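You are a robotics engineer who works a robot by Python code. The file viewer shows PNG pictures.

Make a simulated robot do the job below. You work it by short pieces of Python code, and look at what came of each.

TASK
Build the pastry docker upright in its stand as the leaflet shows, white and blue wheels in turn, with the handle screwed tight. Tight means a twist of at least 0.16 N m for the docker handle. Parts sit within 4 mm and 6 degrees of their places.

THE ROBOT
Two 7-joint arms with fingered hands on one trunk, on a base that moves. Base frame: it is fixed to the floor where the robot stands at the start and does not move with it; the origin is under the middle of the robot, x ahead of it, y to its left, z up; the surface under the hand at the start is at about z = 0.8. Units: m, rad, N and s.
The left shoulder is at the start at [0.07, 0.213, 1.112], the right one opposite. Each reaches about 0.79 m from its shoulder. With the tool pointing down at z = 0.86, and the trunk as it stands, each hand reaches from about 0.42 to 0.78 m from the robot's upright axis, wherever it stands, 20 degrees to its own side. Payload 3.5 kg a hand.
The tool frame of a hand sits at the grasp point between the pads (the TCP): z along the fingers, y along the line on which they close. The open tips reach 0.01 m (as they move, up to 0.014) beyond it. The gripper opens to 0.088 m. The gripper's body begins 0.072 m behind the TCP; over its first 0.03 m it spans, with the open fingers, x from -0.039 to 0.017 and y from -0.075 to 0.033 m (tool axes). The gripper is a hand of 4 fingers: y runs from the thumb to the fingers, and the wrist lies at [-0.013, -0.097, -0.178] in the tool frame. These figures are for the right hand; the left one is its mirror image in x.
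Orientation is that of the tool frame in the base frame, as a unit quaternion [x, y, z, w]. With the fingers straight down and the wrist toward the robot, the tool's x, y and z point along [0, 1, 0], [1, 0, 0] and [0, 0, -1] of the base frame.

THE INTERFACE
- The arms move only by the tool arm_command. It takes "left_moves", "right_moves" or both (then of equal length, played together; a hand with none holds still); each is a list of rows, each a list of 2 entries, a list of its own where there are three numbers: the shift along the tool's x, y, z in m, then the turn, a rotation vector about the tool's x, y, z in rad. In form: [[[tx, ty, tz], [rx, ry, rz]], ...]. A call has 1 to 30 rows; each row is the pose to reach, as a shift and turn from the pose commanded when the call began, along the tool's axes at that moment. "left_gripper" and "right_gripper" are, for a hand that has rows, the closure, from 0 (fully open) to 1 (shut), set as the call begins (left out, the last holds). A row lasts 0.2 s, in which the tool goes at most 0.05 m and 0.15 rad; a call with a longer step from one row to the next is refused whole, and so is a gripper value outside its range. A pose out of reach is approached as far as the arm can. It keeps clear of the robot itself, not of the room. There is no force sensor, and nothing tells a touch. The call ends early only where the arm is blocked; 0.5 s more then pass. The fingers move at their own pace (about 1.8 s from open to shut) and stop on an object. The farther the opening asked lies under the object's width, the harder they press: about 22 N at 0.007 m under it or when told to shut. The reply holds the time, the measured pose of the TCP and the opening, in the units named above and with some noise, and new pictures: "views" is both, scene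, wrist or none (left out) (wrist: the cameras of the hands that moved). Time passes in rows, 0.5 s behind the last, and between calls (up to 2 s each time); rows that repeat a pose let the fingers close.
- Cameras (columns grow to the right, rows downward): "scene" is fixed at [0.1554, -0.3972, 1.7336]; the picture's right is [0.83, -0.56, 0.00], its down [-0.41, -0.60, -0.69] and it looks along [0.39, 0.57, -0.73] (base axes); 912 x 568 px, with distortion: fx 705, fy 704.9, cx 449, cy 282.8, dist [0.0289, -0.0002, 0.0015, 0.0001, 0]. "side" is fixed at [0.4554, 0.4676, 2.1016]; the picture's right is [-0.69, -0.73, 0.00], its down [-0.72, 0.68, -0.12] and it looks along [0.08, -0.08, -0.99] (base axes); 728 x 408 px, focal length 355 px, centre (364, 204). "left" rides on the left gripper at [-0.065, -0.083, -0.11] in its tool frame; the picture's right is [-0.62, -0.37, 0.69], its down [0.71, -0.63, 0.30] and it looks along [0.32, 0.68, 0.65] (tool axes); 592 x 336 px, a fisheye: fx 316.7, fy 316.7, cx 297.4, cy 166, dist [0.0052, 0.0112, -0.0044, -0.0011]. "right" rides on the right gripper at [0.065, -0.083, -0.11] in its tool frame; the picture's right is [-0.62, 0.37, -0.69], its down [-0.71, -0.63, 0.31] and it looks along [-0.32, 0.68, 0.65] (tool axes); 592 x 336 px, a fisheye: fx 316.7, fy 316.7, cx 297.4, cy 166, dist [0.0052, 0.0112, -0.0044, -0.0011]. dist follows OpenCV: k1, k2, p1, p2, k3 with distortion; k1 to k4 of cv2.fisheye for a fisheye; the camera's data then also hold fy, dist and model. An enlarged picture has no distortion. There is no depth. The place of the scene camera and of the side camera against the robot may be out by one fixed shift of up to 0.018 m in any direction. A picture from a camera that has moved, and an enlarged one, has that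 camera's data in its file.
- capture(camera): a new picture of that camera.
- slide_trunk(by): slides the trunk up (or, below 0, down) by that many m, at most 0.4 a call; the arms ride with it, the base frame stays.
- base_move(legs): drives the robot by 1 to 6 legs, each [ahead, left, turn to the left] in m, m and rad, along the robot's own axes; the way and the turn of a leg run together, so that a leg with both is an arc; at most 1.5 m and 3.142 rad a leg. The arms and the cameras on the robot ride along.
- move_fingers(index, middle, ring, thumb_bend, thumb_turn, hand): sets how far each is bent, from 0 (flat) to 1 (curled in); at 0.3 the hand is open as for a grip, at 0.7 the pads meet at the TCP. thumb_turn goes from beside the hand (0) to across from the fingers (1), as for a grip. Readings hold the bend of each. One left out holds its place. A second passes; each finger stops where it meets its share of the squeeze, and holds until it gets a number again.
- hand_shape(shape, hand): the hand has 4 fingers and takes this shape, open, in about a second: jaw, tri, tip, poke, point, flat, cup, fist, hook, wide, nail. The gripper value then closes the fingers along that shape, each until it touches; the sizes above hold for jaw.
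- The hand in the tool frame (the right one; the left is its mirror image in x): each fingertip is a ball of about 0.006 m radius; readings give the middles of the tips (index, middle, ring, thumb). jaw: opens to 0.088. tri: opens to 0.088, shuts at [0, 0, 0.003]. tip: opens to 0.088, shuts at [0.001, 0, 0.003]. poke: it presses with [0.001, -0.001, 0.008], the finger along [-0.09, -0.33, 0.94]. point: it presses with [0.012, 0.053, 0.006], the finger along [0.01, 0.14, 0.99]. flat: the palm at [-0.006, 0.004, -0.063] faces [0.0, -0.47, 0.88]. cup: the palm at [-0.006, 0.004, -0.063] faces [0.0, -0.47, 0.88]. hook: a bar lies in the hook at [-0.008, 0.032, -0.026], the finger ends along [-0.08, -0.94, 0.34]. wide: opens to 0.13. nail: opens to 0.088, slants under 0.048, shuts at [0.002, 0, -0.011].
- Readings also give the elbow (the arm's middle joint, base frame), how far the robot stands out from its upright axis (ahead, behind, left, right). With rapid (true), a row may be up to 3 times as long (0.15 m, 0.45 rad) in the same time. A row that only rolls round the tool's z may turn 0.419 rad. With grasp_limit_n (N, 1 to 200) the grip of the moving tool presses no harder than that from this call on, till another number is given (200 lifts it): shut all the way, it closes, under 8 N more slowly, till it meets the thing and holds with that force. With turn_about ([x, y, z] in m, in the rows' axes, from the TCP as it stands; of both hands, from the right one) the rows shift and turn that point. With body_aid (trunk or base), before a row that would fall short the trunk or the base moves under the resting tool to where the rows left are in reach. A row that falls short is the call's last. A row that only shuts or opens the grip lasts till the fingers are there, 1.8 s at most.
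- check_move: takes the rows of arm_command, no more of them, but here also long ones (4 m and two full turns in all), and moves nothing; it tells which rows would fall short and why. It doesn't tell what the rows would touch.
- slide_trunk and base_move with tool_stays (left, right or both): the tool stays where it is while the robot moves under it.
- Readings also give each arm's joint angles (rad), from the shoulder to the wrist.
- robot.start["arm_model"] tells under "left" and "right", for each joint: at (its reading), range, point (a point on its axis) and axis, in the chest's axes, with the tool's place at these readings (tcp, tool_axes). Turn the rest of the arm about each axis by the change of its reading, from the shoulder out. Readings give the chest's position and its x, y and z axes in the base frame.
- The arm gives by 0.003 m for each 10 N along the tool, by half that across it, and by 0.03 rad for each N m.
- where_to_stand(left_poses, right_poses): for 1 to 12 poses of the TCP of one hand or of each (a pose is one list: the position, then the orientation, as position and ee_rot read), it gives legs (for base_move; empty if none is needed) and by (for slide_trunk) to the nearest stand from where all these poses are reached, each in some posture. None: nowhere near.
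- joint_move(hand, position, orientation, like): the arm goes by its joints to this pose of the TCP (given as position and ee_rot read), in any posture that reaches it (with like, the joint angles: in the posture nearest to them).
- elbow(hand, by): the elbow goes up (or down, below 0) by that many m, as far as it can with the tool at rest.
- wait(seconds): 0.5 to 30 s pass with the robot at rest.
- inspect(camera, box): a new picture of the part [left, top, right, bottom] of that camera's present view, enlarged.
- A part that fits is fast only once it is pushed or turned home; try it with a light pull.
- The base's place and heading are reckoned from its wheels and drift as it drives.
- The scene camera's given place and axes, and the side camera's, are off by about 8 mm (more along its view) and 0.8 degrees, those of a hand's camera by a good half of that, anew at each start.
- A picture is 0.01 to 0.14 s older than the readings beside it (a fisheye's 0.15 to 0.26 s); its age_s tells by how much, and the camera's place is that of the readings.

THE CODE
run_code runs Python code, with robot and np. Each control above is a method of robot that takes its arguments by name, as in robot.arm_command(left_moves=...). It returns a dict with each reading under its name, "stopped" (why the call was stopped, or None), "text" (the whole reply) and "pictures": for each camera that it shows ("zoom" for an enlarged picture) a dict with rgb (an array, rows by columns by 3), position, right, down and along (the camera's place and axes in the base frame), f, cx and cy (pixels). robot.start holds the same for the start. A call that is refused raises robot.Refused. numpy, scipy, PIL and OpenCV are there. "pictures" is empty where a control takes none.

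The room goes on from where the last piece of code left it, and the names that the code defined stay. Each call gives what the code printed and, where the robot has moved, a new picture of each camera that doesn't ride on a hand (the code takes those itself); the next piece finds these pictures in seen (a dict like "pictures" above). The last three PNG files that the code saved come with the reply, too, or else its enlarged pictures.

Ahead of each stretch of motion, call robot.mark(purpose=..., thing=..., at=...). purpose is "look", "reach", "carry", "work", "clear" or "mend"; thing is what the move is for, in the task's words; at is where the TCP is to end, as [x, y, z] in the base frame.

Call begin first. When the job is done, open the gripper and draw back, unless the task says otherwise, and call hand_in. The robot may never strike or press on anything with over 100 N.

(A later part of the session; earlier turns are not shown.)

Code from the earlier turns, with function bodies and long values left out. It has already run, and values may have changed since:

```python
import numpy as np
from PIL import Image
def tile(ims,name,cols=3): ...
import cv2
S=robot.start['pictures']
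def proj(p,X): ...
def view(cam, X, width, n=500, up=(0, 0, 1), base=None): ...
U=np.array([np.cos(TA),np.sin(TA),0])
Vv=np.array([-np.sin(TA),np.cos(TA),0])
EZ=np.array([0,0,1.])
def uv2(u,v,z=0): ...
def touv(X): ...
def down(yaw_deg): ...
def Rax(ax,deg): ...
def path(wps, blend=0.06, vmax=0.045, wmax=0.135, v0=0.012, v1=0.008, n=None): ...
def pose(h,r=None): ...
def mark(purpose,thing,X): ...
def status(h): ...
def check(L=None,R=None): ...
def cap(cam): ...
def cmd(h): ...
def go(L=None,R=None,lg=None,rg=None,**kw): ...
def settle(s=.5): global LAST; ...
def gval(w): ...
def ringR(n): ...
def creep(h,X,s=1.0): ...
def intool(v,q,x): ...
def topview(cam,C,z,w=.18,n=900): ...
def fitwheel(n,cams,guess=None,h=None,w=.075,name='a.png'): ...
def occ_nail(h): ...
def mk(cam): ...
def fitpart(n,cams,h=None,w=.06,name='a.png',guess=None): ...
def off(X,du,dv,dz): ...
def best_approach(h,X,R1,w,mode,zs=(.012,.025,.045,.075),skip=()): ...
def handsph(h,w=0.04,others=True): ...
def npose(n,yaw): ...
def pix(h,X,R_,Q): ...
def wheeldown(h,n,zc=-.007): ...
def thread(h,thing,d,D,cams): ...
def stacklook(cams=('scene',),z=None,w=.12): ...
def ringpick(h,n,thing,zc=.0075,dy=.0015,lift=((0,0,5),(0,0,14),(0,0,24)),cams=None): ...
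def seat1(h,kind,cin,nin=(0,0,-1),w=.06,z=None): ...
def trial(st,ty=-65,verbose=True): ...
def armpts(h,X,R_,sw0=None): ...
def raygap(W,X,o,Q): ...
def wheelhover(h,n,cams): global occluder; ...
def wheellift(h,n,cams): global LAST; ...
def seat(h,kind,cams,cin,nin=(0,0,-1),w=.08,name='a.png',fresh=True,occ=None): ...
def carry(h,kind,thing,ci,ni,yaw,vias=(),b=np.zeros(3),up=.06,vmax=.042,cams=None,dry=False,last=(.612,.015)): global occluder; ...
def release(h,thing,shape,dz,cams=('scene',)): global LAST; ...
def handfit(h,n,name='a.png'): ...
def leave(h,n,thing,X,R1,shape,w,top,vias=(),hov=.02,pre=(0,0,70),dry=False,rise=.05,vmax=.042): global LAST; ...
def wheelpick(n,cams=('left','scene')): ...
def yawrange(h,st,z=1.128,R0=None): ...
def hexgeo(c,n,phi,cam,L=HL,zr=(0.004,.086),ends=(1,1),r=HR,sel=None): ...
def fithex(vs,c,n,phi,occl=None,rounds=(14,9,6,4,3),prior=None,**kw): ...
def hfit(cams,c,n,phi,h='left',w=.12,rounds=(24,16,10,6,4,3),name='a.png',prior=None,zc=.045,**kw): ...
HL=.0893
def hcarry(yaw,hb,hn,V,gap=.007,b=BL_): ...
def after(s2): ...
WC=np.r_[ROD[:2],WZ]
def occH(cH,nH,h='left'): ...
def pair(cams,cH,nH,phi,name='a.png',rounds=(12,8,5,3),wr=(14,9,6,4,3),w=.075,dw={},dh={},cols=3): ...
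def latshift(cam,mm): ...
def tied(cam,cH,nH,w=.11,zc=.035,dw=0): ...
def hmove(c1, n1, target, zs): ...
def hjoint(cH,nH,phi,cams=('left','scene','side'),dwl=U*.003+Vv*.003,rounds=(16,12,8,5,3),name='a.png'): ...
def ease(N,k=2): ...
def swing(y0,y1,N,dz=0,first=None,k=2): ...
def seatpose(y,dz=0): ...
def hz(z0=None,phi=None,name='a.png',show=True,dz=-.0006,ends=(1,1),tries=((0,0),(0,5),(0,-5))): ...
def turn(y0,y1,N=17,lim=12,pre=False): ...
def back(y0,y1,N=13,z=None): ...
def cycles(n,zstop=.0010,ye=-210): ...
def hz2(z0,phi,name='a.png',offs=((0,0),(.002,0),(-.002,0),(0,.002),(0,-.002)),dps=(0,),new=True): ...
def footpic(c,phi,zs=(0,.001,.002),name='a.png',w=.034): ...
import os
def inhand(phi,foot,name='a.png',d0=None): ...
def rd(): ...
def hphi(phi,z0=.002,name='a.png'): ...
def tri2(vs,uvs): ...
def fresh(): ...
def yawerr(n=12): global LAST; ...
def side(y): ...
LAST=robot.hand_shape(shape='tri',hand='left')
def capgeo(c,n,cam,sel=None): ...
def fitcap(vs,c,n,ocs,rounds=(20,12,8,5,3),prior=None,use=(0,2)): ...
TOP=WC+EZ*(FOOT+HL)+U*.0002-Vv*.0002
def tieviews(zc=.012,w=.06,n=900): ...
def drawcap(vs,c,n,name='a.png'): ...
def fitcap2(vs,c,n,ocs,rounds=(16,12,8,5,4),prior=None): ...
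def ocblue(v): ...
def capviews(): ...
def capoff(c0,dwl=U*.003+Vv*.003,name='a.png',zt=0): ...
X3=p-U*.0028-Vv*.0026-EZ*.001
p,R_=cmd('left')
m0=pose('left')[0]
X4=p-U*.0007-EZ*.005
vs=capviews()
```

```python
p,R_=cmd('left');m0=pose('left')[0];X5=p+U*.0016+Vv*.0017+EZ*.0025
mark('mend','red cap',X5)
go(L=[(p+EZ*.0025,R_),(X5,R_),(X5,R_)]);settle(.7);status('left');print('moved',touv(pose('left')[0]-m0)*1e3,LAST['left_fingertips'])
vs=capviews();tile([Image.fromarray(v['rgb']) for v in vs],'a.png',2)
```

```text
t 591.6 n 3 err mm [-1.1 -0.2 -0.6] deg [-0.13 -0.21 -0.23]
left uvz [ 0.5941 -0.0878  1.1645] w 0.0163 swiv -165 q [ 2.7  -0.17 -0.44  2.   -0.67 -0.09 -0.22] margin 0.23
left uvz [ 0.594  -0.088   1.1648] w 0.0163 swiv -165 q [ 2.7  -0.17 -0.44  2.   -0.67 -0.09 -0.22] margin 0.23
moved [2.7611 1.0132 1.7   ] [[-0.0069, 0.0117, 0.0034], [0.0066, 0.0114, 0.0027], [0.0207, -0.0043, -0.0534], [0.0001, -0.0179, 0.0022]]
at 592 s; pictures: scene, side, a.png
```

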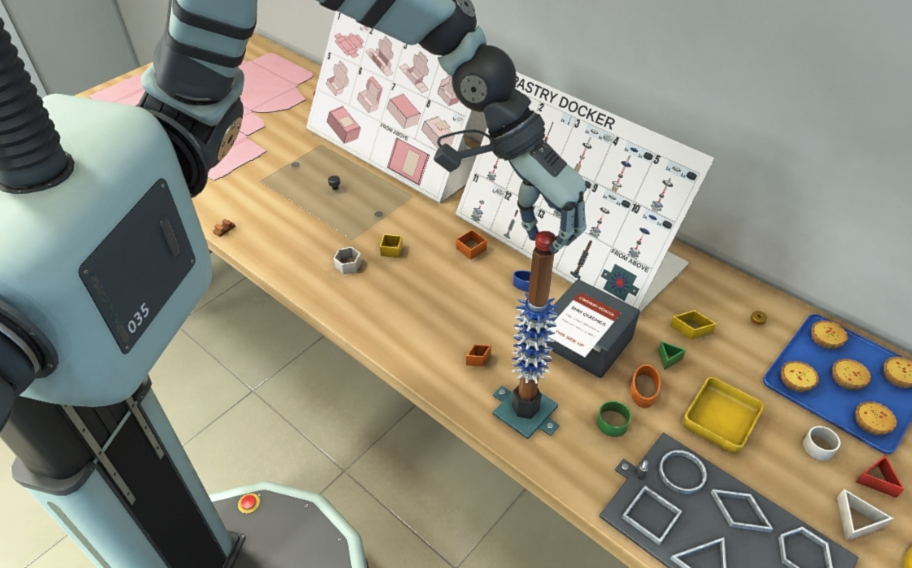

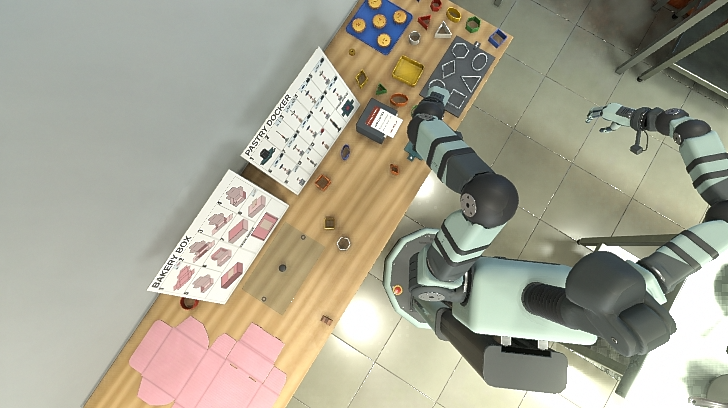

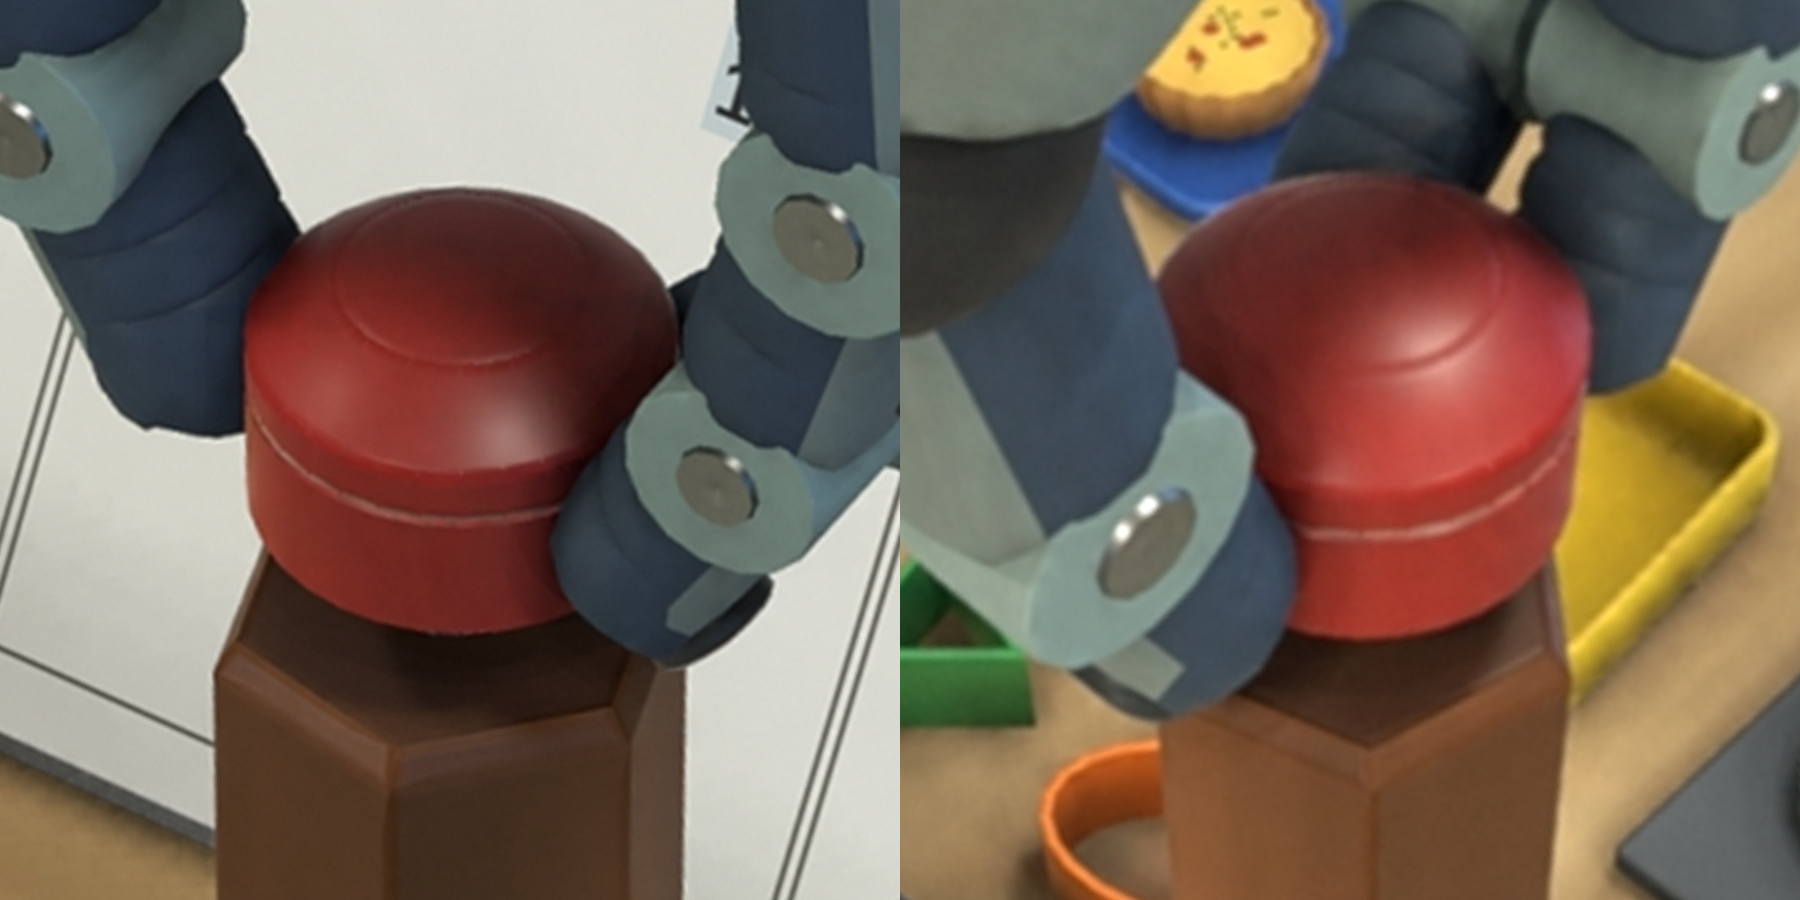

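```python
p,R_=cmd('left');m0=pose('left')[0];X6=p-EZ*.005-U*.0003
mark('carry','red cap',X6)
go(L=[(p-U*.0003-EZ*.0015,R_),(p-U*.0003-EZ*.0035,R_),(X6,R_),(X6,R_)]);print('moved',touv(pose('left')[0]-m0)*1e3,LAST['left_fingertips'])
vs=capviews();tile([Image.fromarray(v['rgb']) for v in vs],'a.png',2)
```

```text
t 593.3 n 4 err mm [-1.6  0.4 -2. ] deg [-0.13 -0.21 -0.23]
left uvz [ 0.5935 -0.0871  1.1581] w 0.0163 swiv -165 q [ 2.69 -0.17 -0.44  2.   -0.67 -0.08 -0.22] margin 0.23
moved [-0.4664  0.9552 -6.7   ] [[-0.0069, 0.0117, 0.0034], [0.0066, 0.0114, 0.0027], [0.0207, -0.0043, -0.0534], [0.0001, -0.0179, 0.0022]]
at 593 s; pictures: scene, side, a.png
```

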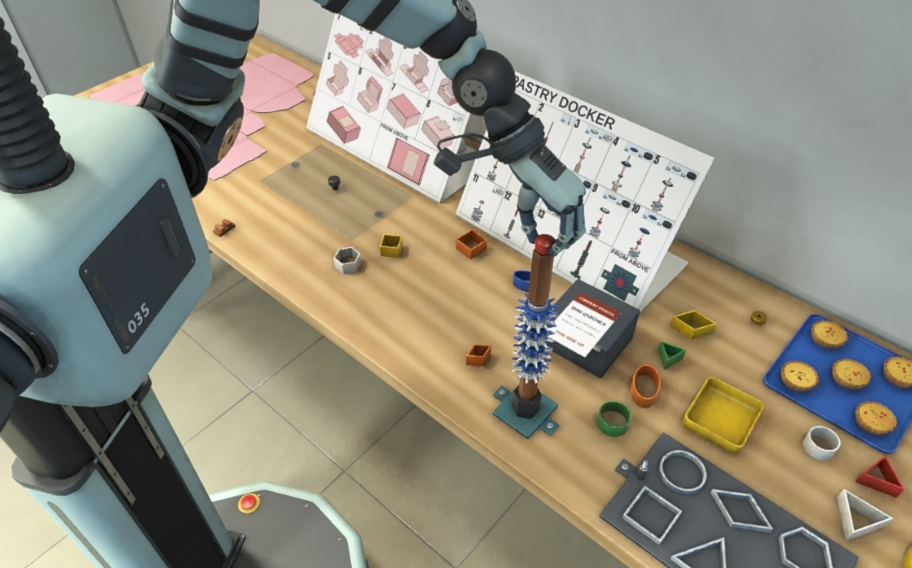

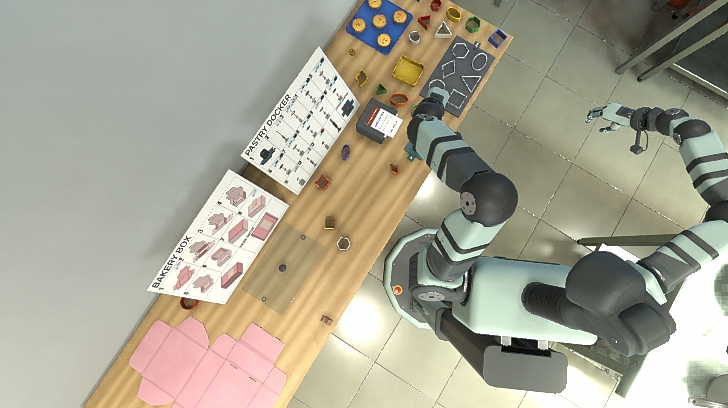

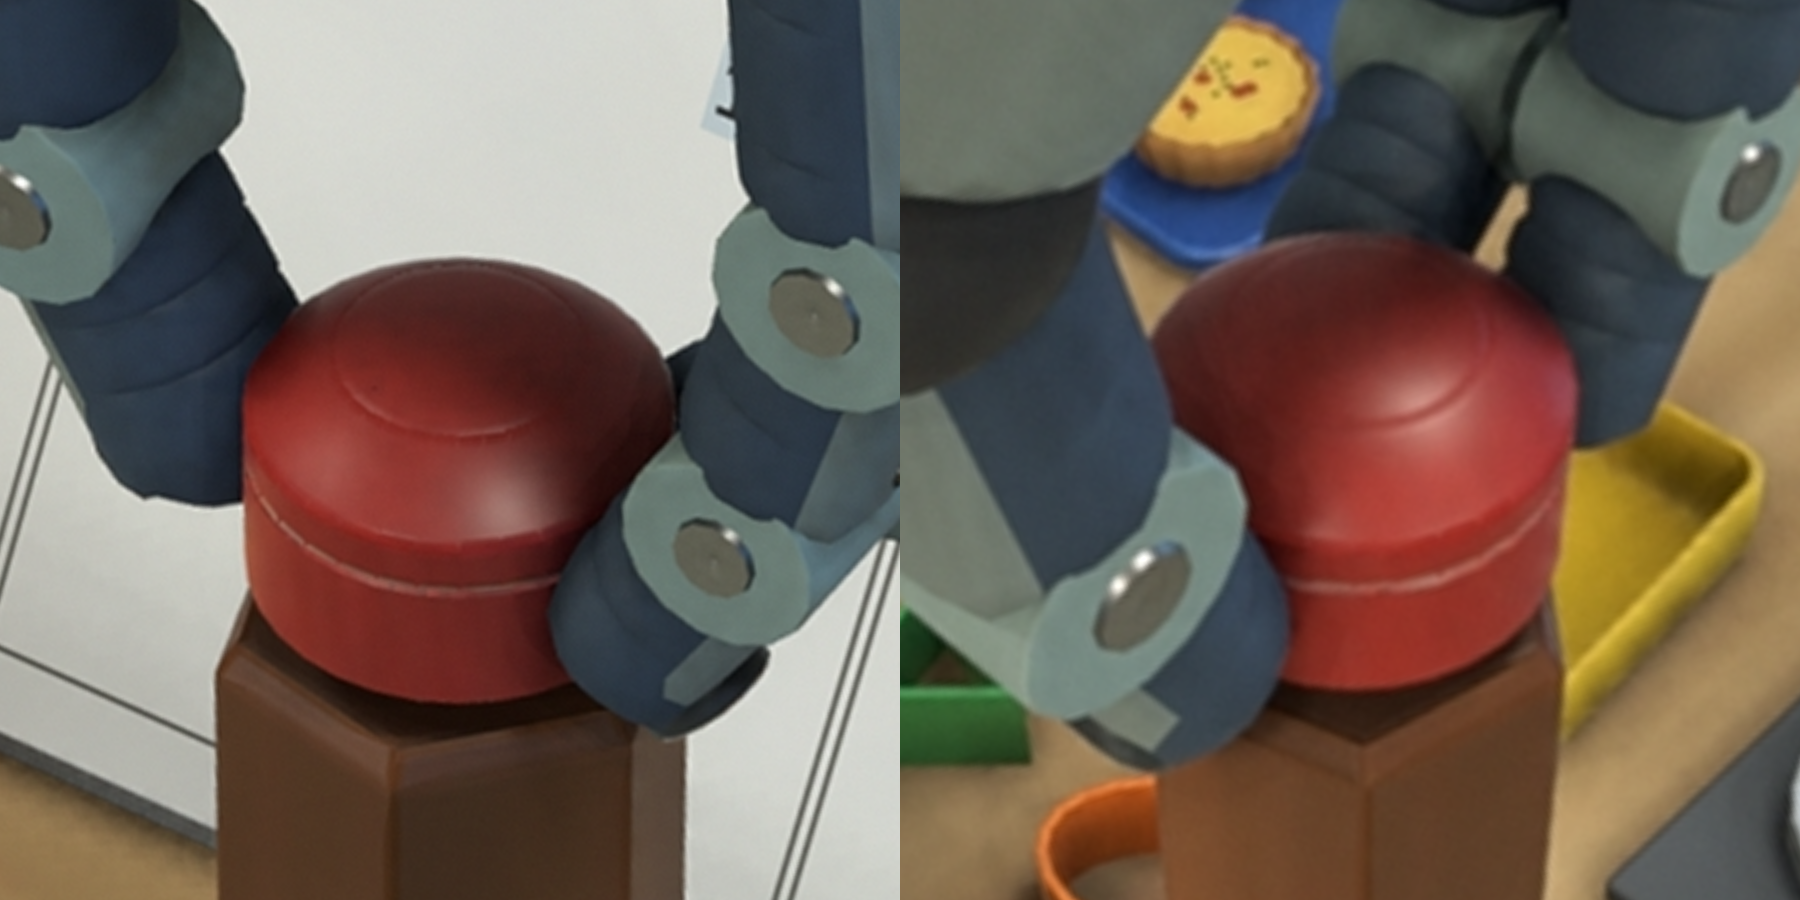

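```python
p,R_=cmd('left');m0=pose('left')[0];X7=p-EZ*.0075
mark('work','red cap',X7)
go(L=[(p-EZ*z,R_) for z in(.001,.003,.005,.0065,.0075,.0075)],lg=1.0,grasp_limit_n=11);print('moved',touv(pose('left')[0]-m0)*1e3,LAST['left_fingertips'])
vs=capviews();tile([Image.fromarray(v['rgb']) for v in vs],'a.png',2)
```

```text
t 594.8 n 6 err mm [-2.7 -0.6  3.3] deg [-0.3  -0.48 -0.11]
left uvz [ 0.5922 -0.0877  1.1559] w 0.0149 swiv -165 q [ 2.68 -0.17 -0.44  2.01 -0.66 -0.06 -0.23] margin 0.24
moved [-1.3232 -0.6775 -2.2   ] [[-0.0084, 0.0111, 0.0026], [0.0073, 0.01, 0.0024], [0.0207, -0.0035, -0.0551], [0.0011, -0.0168, 0.0018]]
at 595 s; pictures: scene, side, a.png
```

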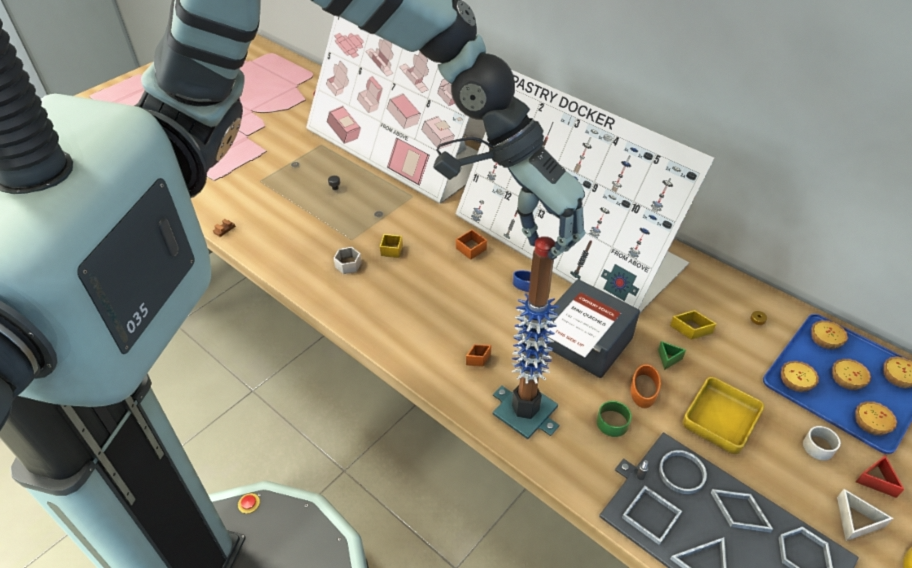

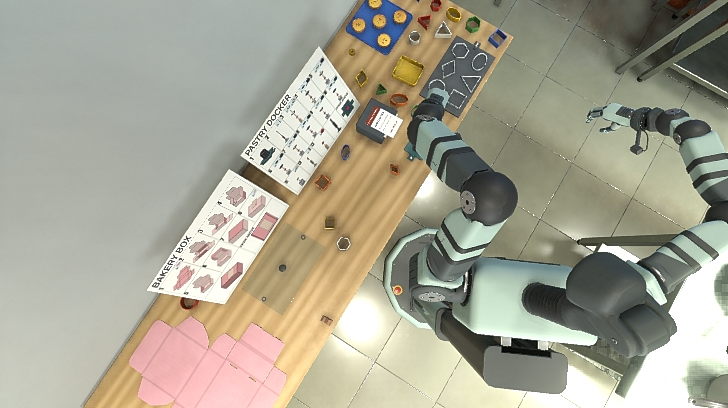

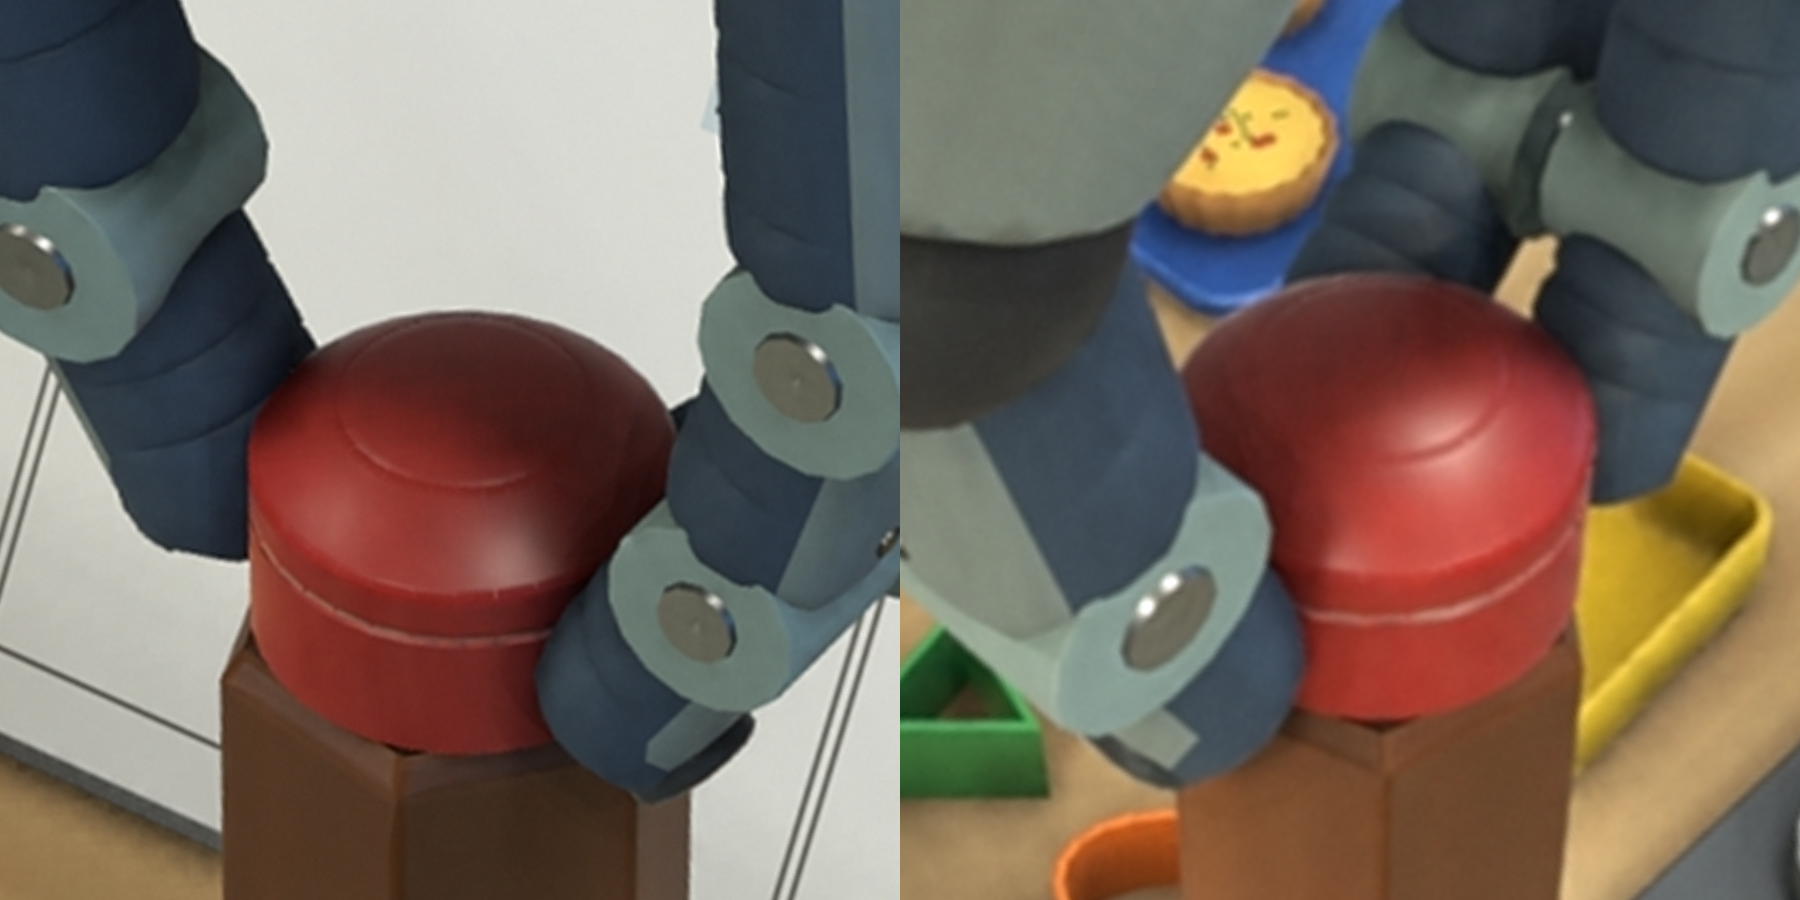

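```python
p,R_=cmd('left');m0=pose('left')[0];X8=p+EZ*.0062
g0=view('scene',uv2(.5888,-.0882,.86),.09,600);g1=view('scene',WC,.05,600)
mark('work','red cap',X8)
go(L=[(p+EZ*z,R_) for z in(.003,.005,.0062,.0062)]);print('moved',touv(pose('left')[0]-m0)*1e3,LAST['left_fingertips'])
vs=capviews();tile([Image.fromarray(v['rgb']) for v in vs],'a.png',2)
tile([Image.fromarray(v['rgb']).resize((480,480)) for v in(g0,view('scene',uv2(.5888,-.0882,.86),.09,600),g1,view('scene',WC,.05,600))],'b.png',4)
```

```text
t 595.8 n 4 err mm [-1.7 -1.3  0.3] deg [ 0.01 -0.29 -0.12]
left uvz [ 0.593  -0.0887  1.1591] w 0.0149 swiv -165 q [ 2.69 -0.17 -0.44  2.01 -0.67 -0.07 -0.22] margin 0.23
moved [ 0.7821 -0.9372  3.2   ] [[-0.0078, 0.012, 0.004], [0.0079, 0.0094, 0.0033], [0.0207, -0.0035, -0.0551], [-0.0003, -0.0172, 0.0024]]
at 596 s; pictures: scene, side, a.png, b.png
```

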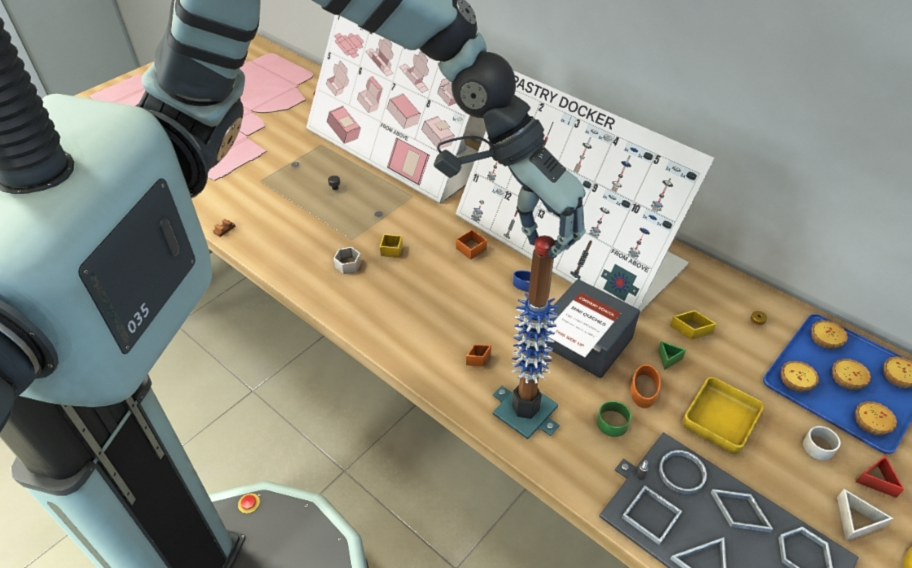

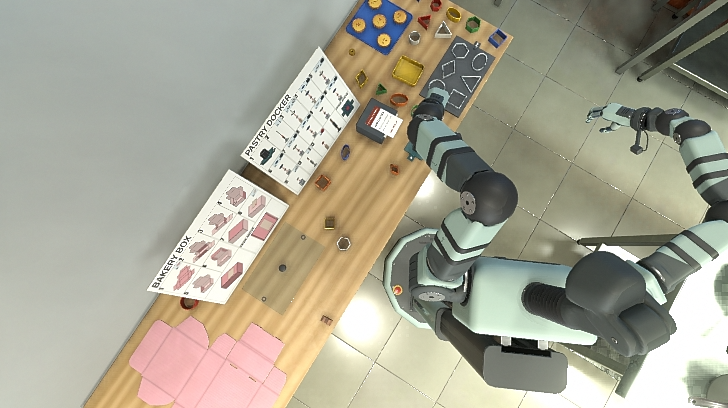

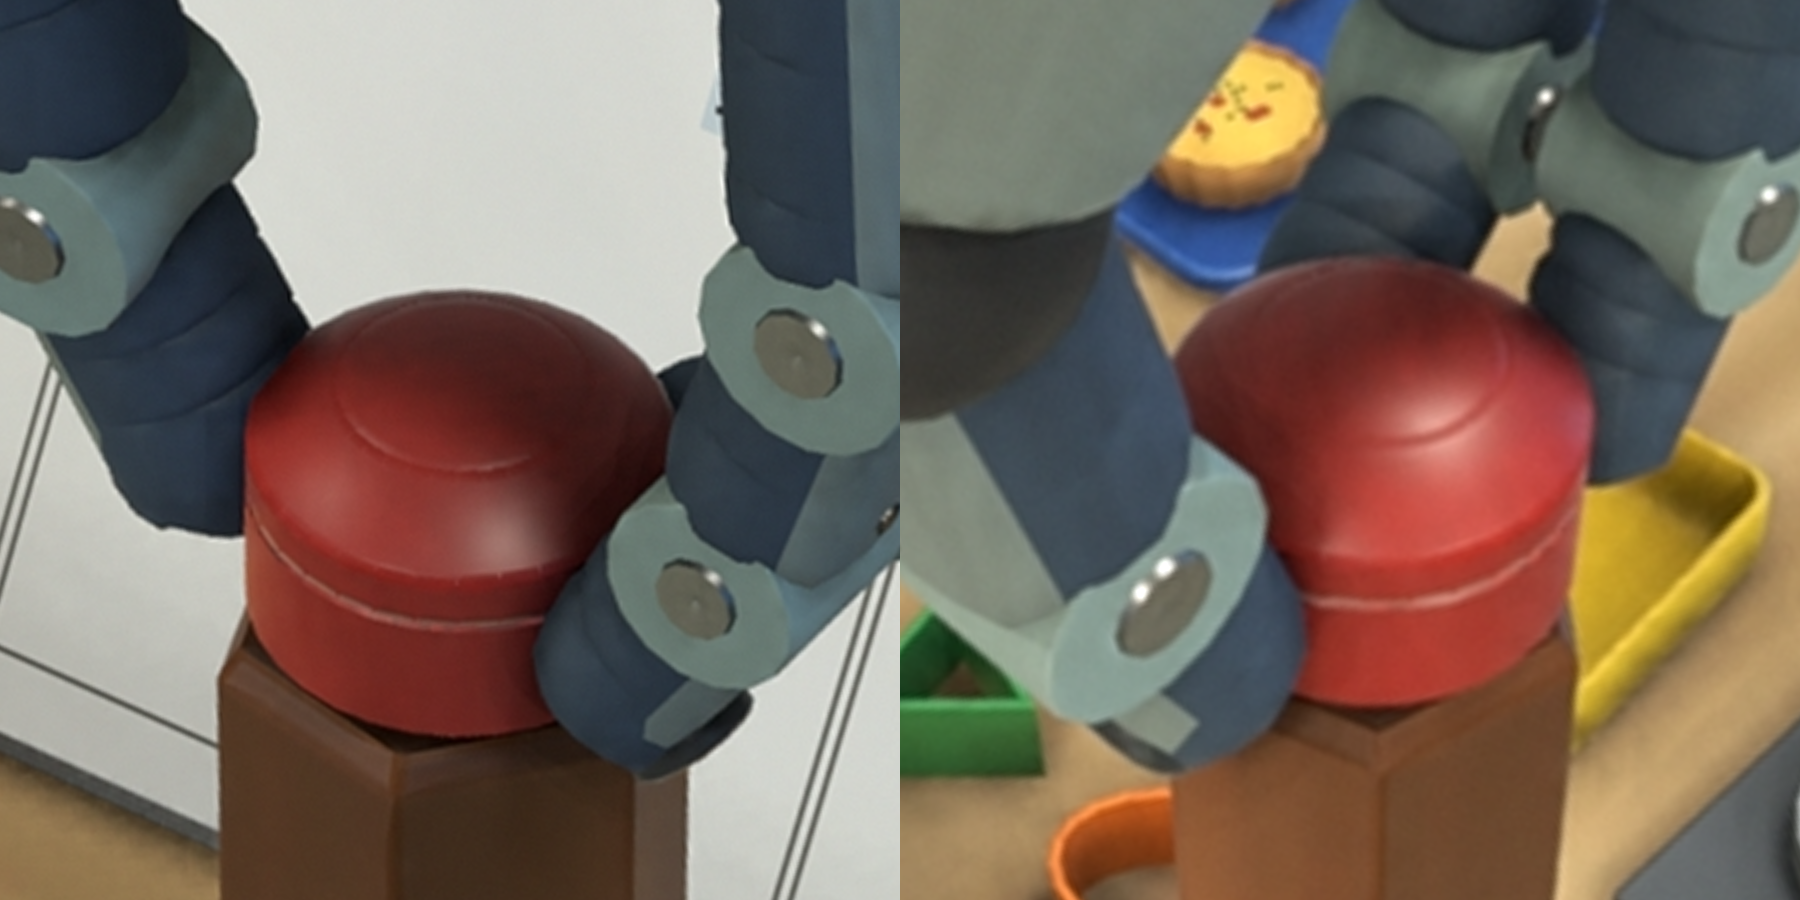

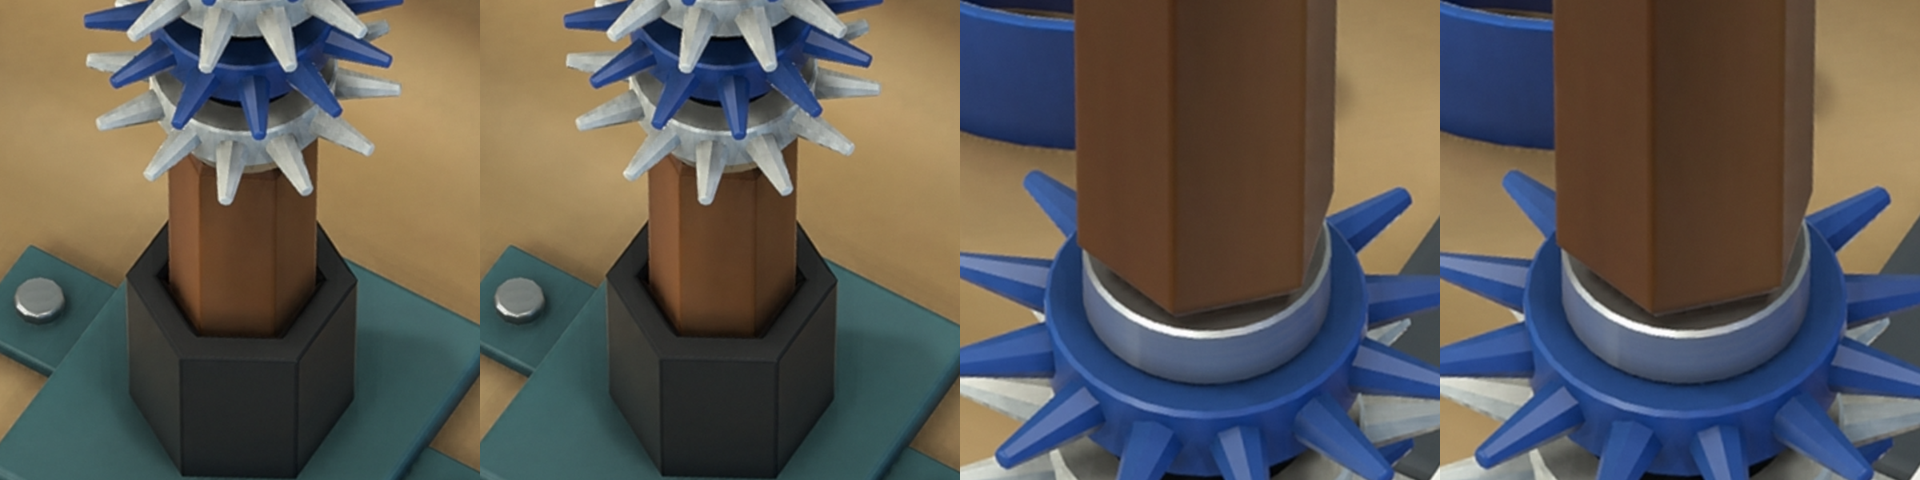

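```python
z=robot.inspect(camera='side',box=[290,108,350,168])['pictures']['zoom'];Image.fromarray(z['rgb']).save('a.png')
z=robot.inspect(camera='scene',box=[480,180,620,290])['pictures']['zoom'];Image.fromarray(z['rgb']).save('b.png')
print(os.listdir('.'))
```

```text
['now.json', '.link', '.new', 'a.png', '.mark', 'c.png', '.shown', 'd.png', 'printed.txt', 'pics', 'b.png']
at 596 s; pictures: a.png, b.png
```

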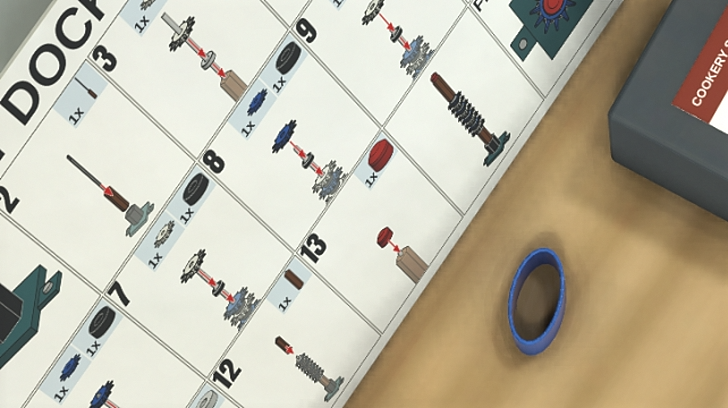

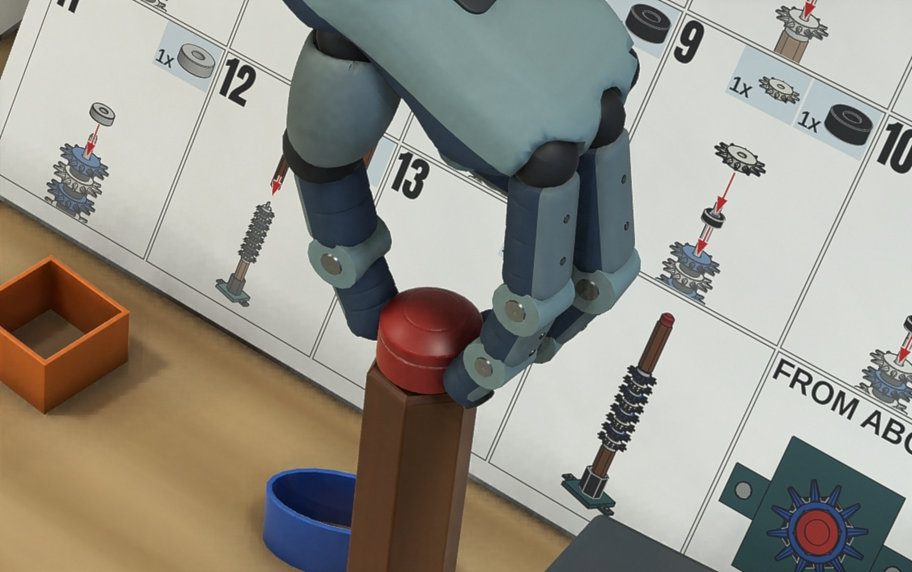

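```python
p,R_=cmd('left');m0=pose('left')[0];X9=p+EZ*.0022
mark('work','red cap',X9)
go(L=[(X9,R_)]*3);print('moved',touv(pose('left')[0]-m0)*1e3,LAST['left_fingertips'])
vs=capviews();tile([Image.fromarray(v['rgb']) for v in vs],'a.png',2)
```

```text
t 596.8 n 3 err mm [-1.2  0.3 -1.3] deg [ 0.01 -0.29 -0.12]
left uvz [ 0.5939 -0.0873  1.1597] w 0.0146 swiv -165 q [ 2.7  -0.17 -0.44  2.   -0.67 -0.08 -0.22] margin 0.23
moved [0.901  1.4135 0.6   ] [[-0.0072, 0.0114, 0.0037], [0.0085, 0.0084, 0.0033], [0.0207, -0.0035, -0.0551], [-0.0008, -0.0169, 0.0015]]
at 597 s; pictures: scene, side, a.png
```

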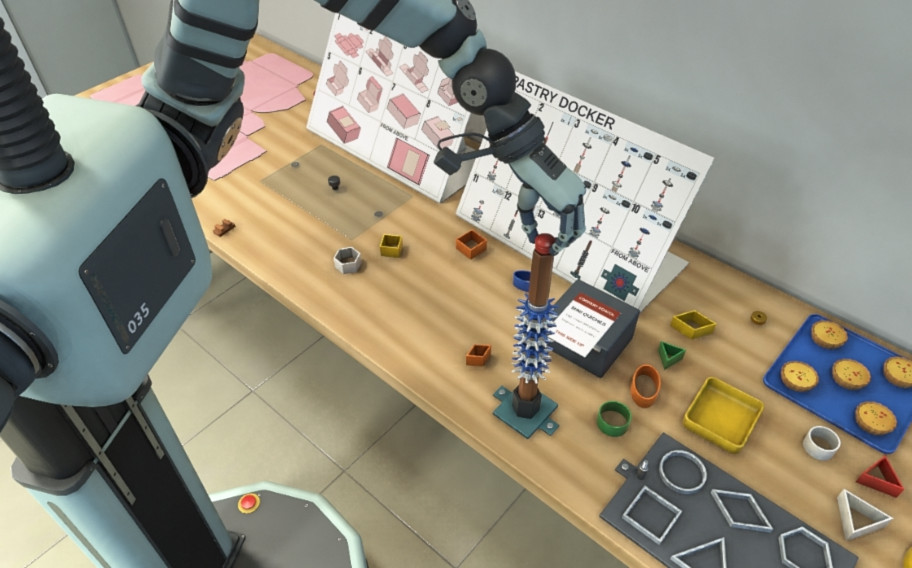

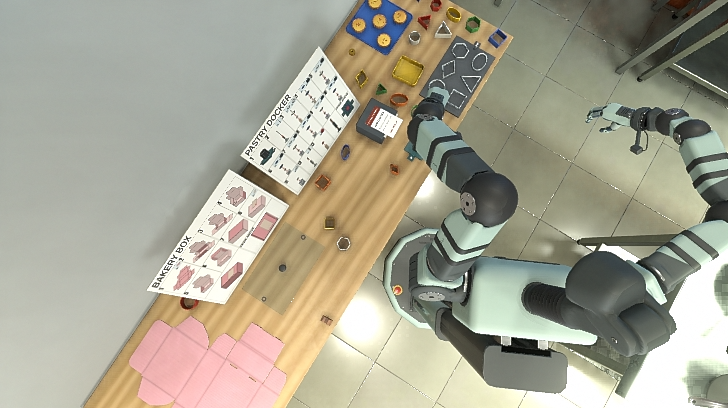

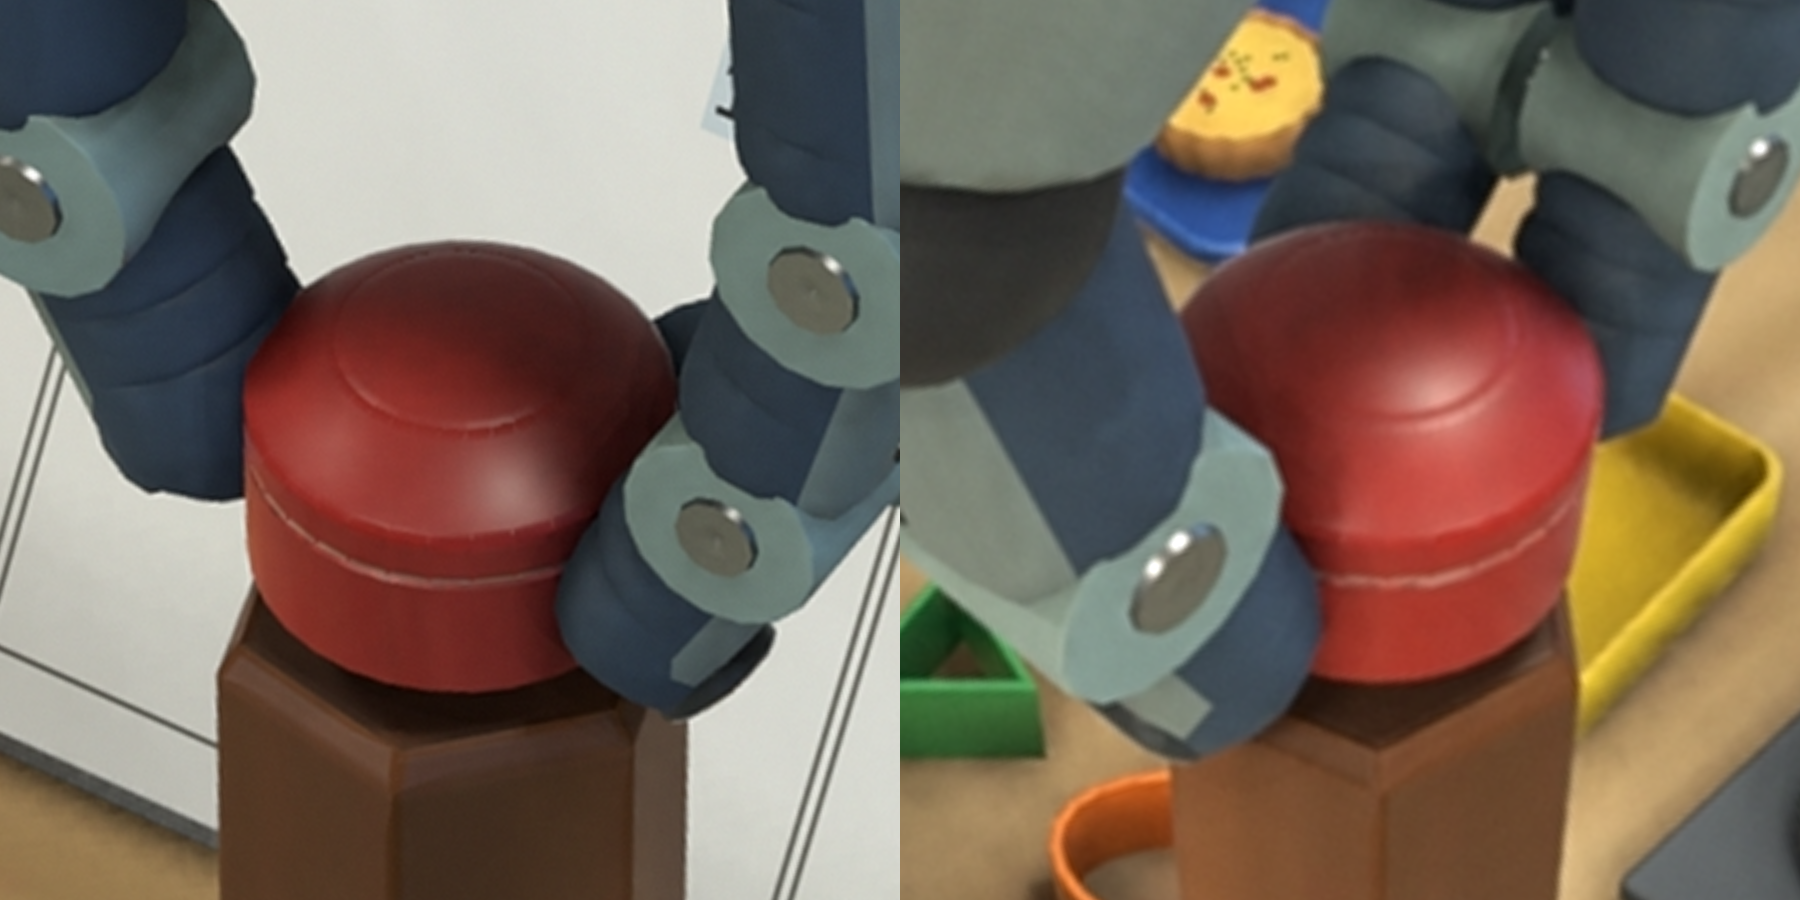

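```python
p,R_=cmd('left');rs=np.array([.53,-.85])
AXC=p+R_@np.array([0,-.0018,.005])-(U*rs[0]+Vv*rs[1])*.0006;print(touv(AXC))
Xd=p-EZ*.0042;mark('carry','red cap',Xd)
go(L=[(p-EZ*.002,R_),(Xd,R_),(Xd,R_)],quiet=True)
Rp=down(-80)@Rax((1,0,0),-8);PK=np.array([-.001,-.001,.008]);print('finger dir',touv(Rp@np.array([.09,-.33,.94])))
def pk(z): return np.r_[AXC[:2],z]-Rp@PK,Rp
mark('clear','red cap',pk(1.19)[0])
go(L=[(Xd,R_)],lg=gval(.036),grasp_limit_n=20,quiet=True)
ps=[(Xd+EZ*.008,R_)]+path([(Xd+EZ*.008,R_),(Xd+EZ*.02,R_,.008),pk(1.19)],v0=.012,v1=.008);print(len(ps),check(L=ps))
go(L=ps)
vs=capviews();tile([Image.fromarray(v['rgb']) for v in vs],'a.png',2)
```

```text
[ 0.5942 -0.0858  1.1559]
finger dir [ 0.0546  0.2086 -0.9768]
4 OK
t 600.7 n 4 err mm [-3.5  0.4  0.1] deg [ 0.17 -0.18 -0.14]
left uvz [ 0.5918 -0.0842  1.1982] w 0.0362 swiv -165 q [ 2.8  -0.18 -0.46  2.07 -0.68 -0.03 -0.26] margin 0.16
at 601 s; pictures: scene, side, a.png
```

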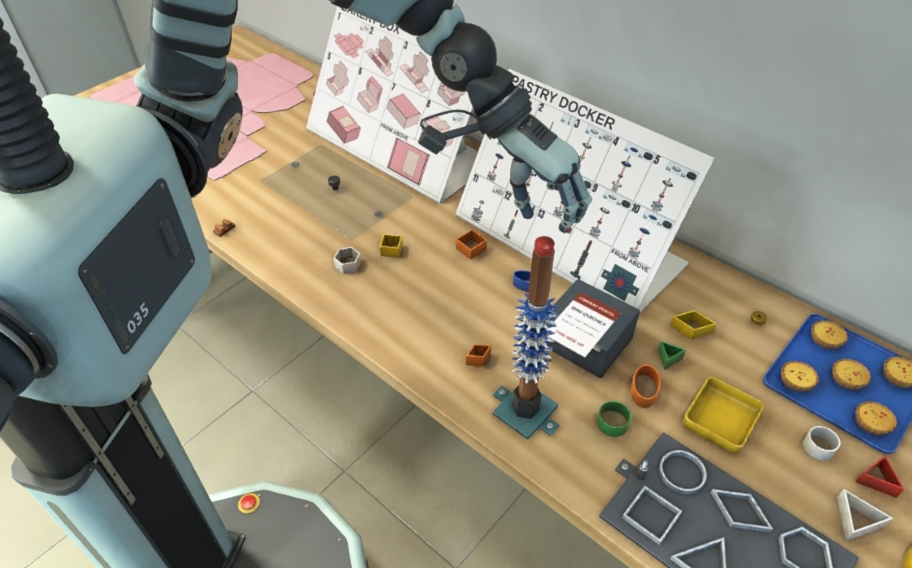

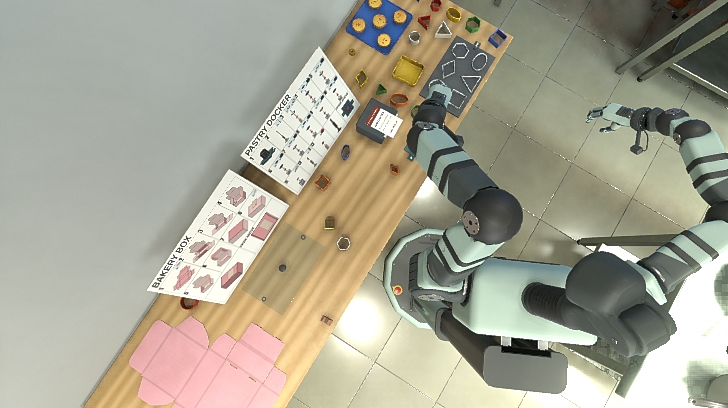

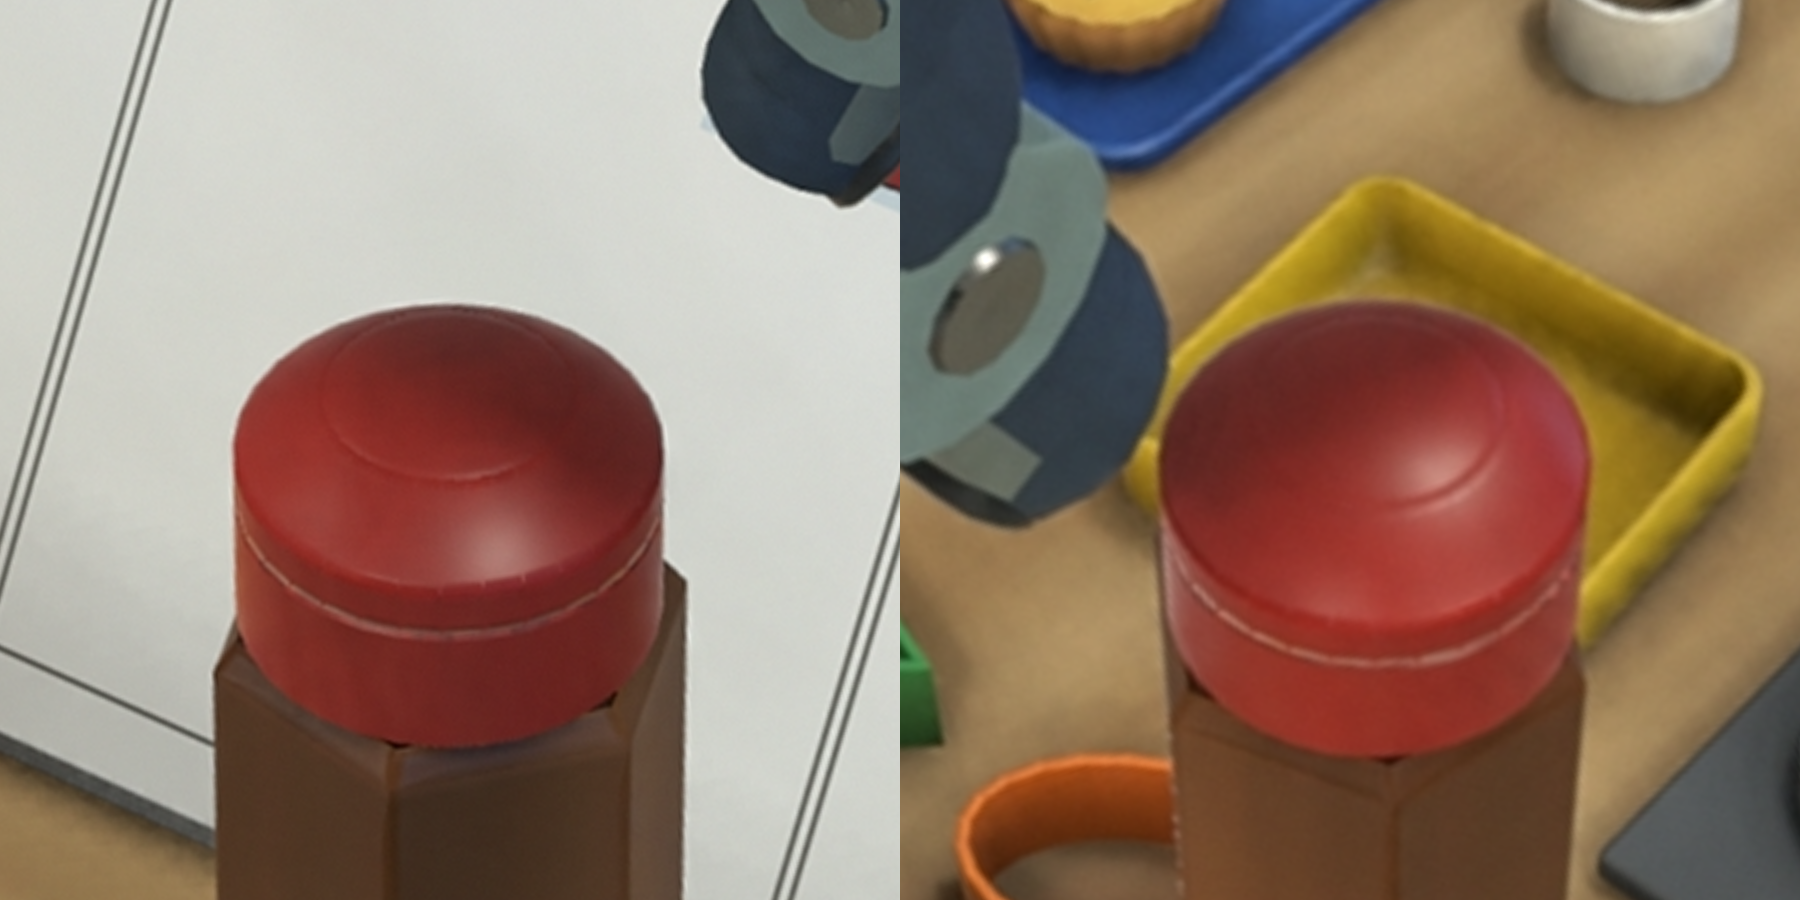

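```python
AXC=AXC+U*.001
mark('reach','red cap',pk(1.167)[0])
LAST=robot.hand_shape(shape='poke',hand='left');print(LAST['left_fingertips'])
go(L=[pk(z) for z in(1.183,1.173,1.168,1.167,1.167)])
S['scene']=cap('scene');vs=[view('scene',TOP+EZ*.022,.07,900),view('left',TOP+U*.003+Vv*.003+EZ*.022,.07,900)];tile([Image.fromarray(v['rgb']) for v in vs],'a.png',2)
```

```text
[[-0.0022, 0.0035, 0.004], [0.0084, -0.0029, -0.0369], [0.0213, -0.0068, -0.0417], [-0.0089, 0.0013, -0.0332]]
t 603.4 n 5 err mm [-2.  -0.7 -0.5] deg [ 0.17 -0.18 -0.14]
left uvz [ 0.594  -0.0856  1.1746] w 0.0 swiv -166 q [ 2.75 -0.17 -0.45  2.09 -0.67  0.04 -0.28] margin 0.22
at 603 s; pictures: scene, side, a.png
```

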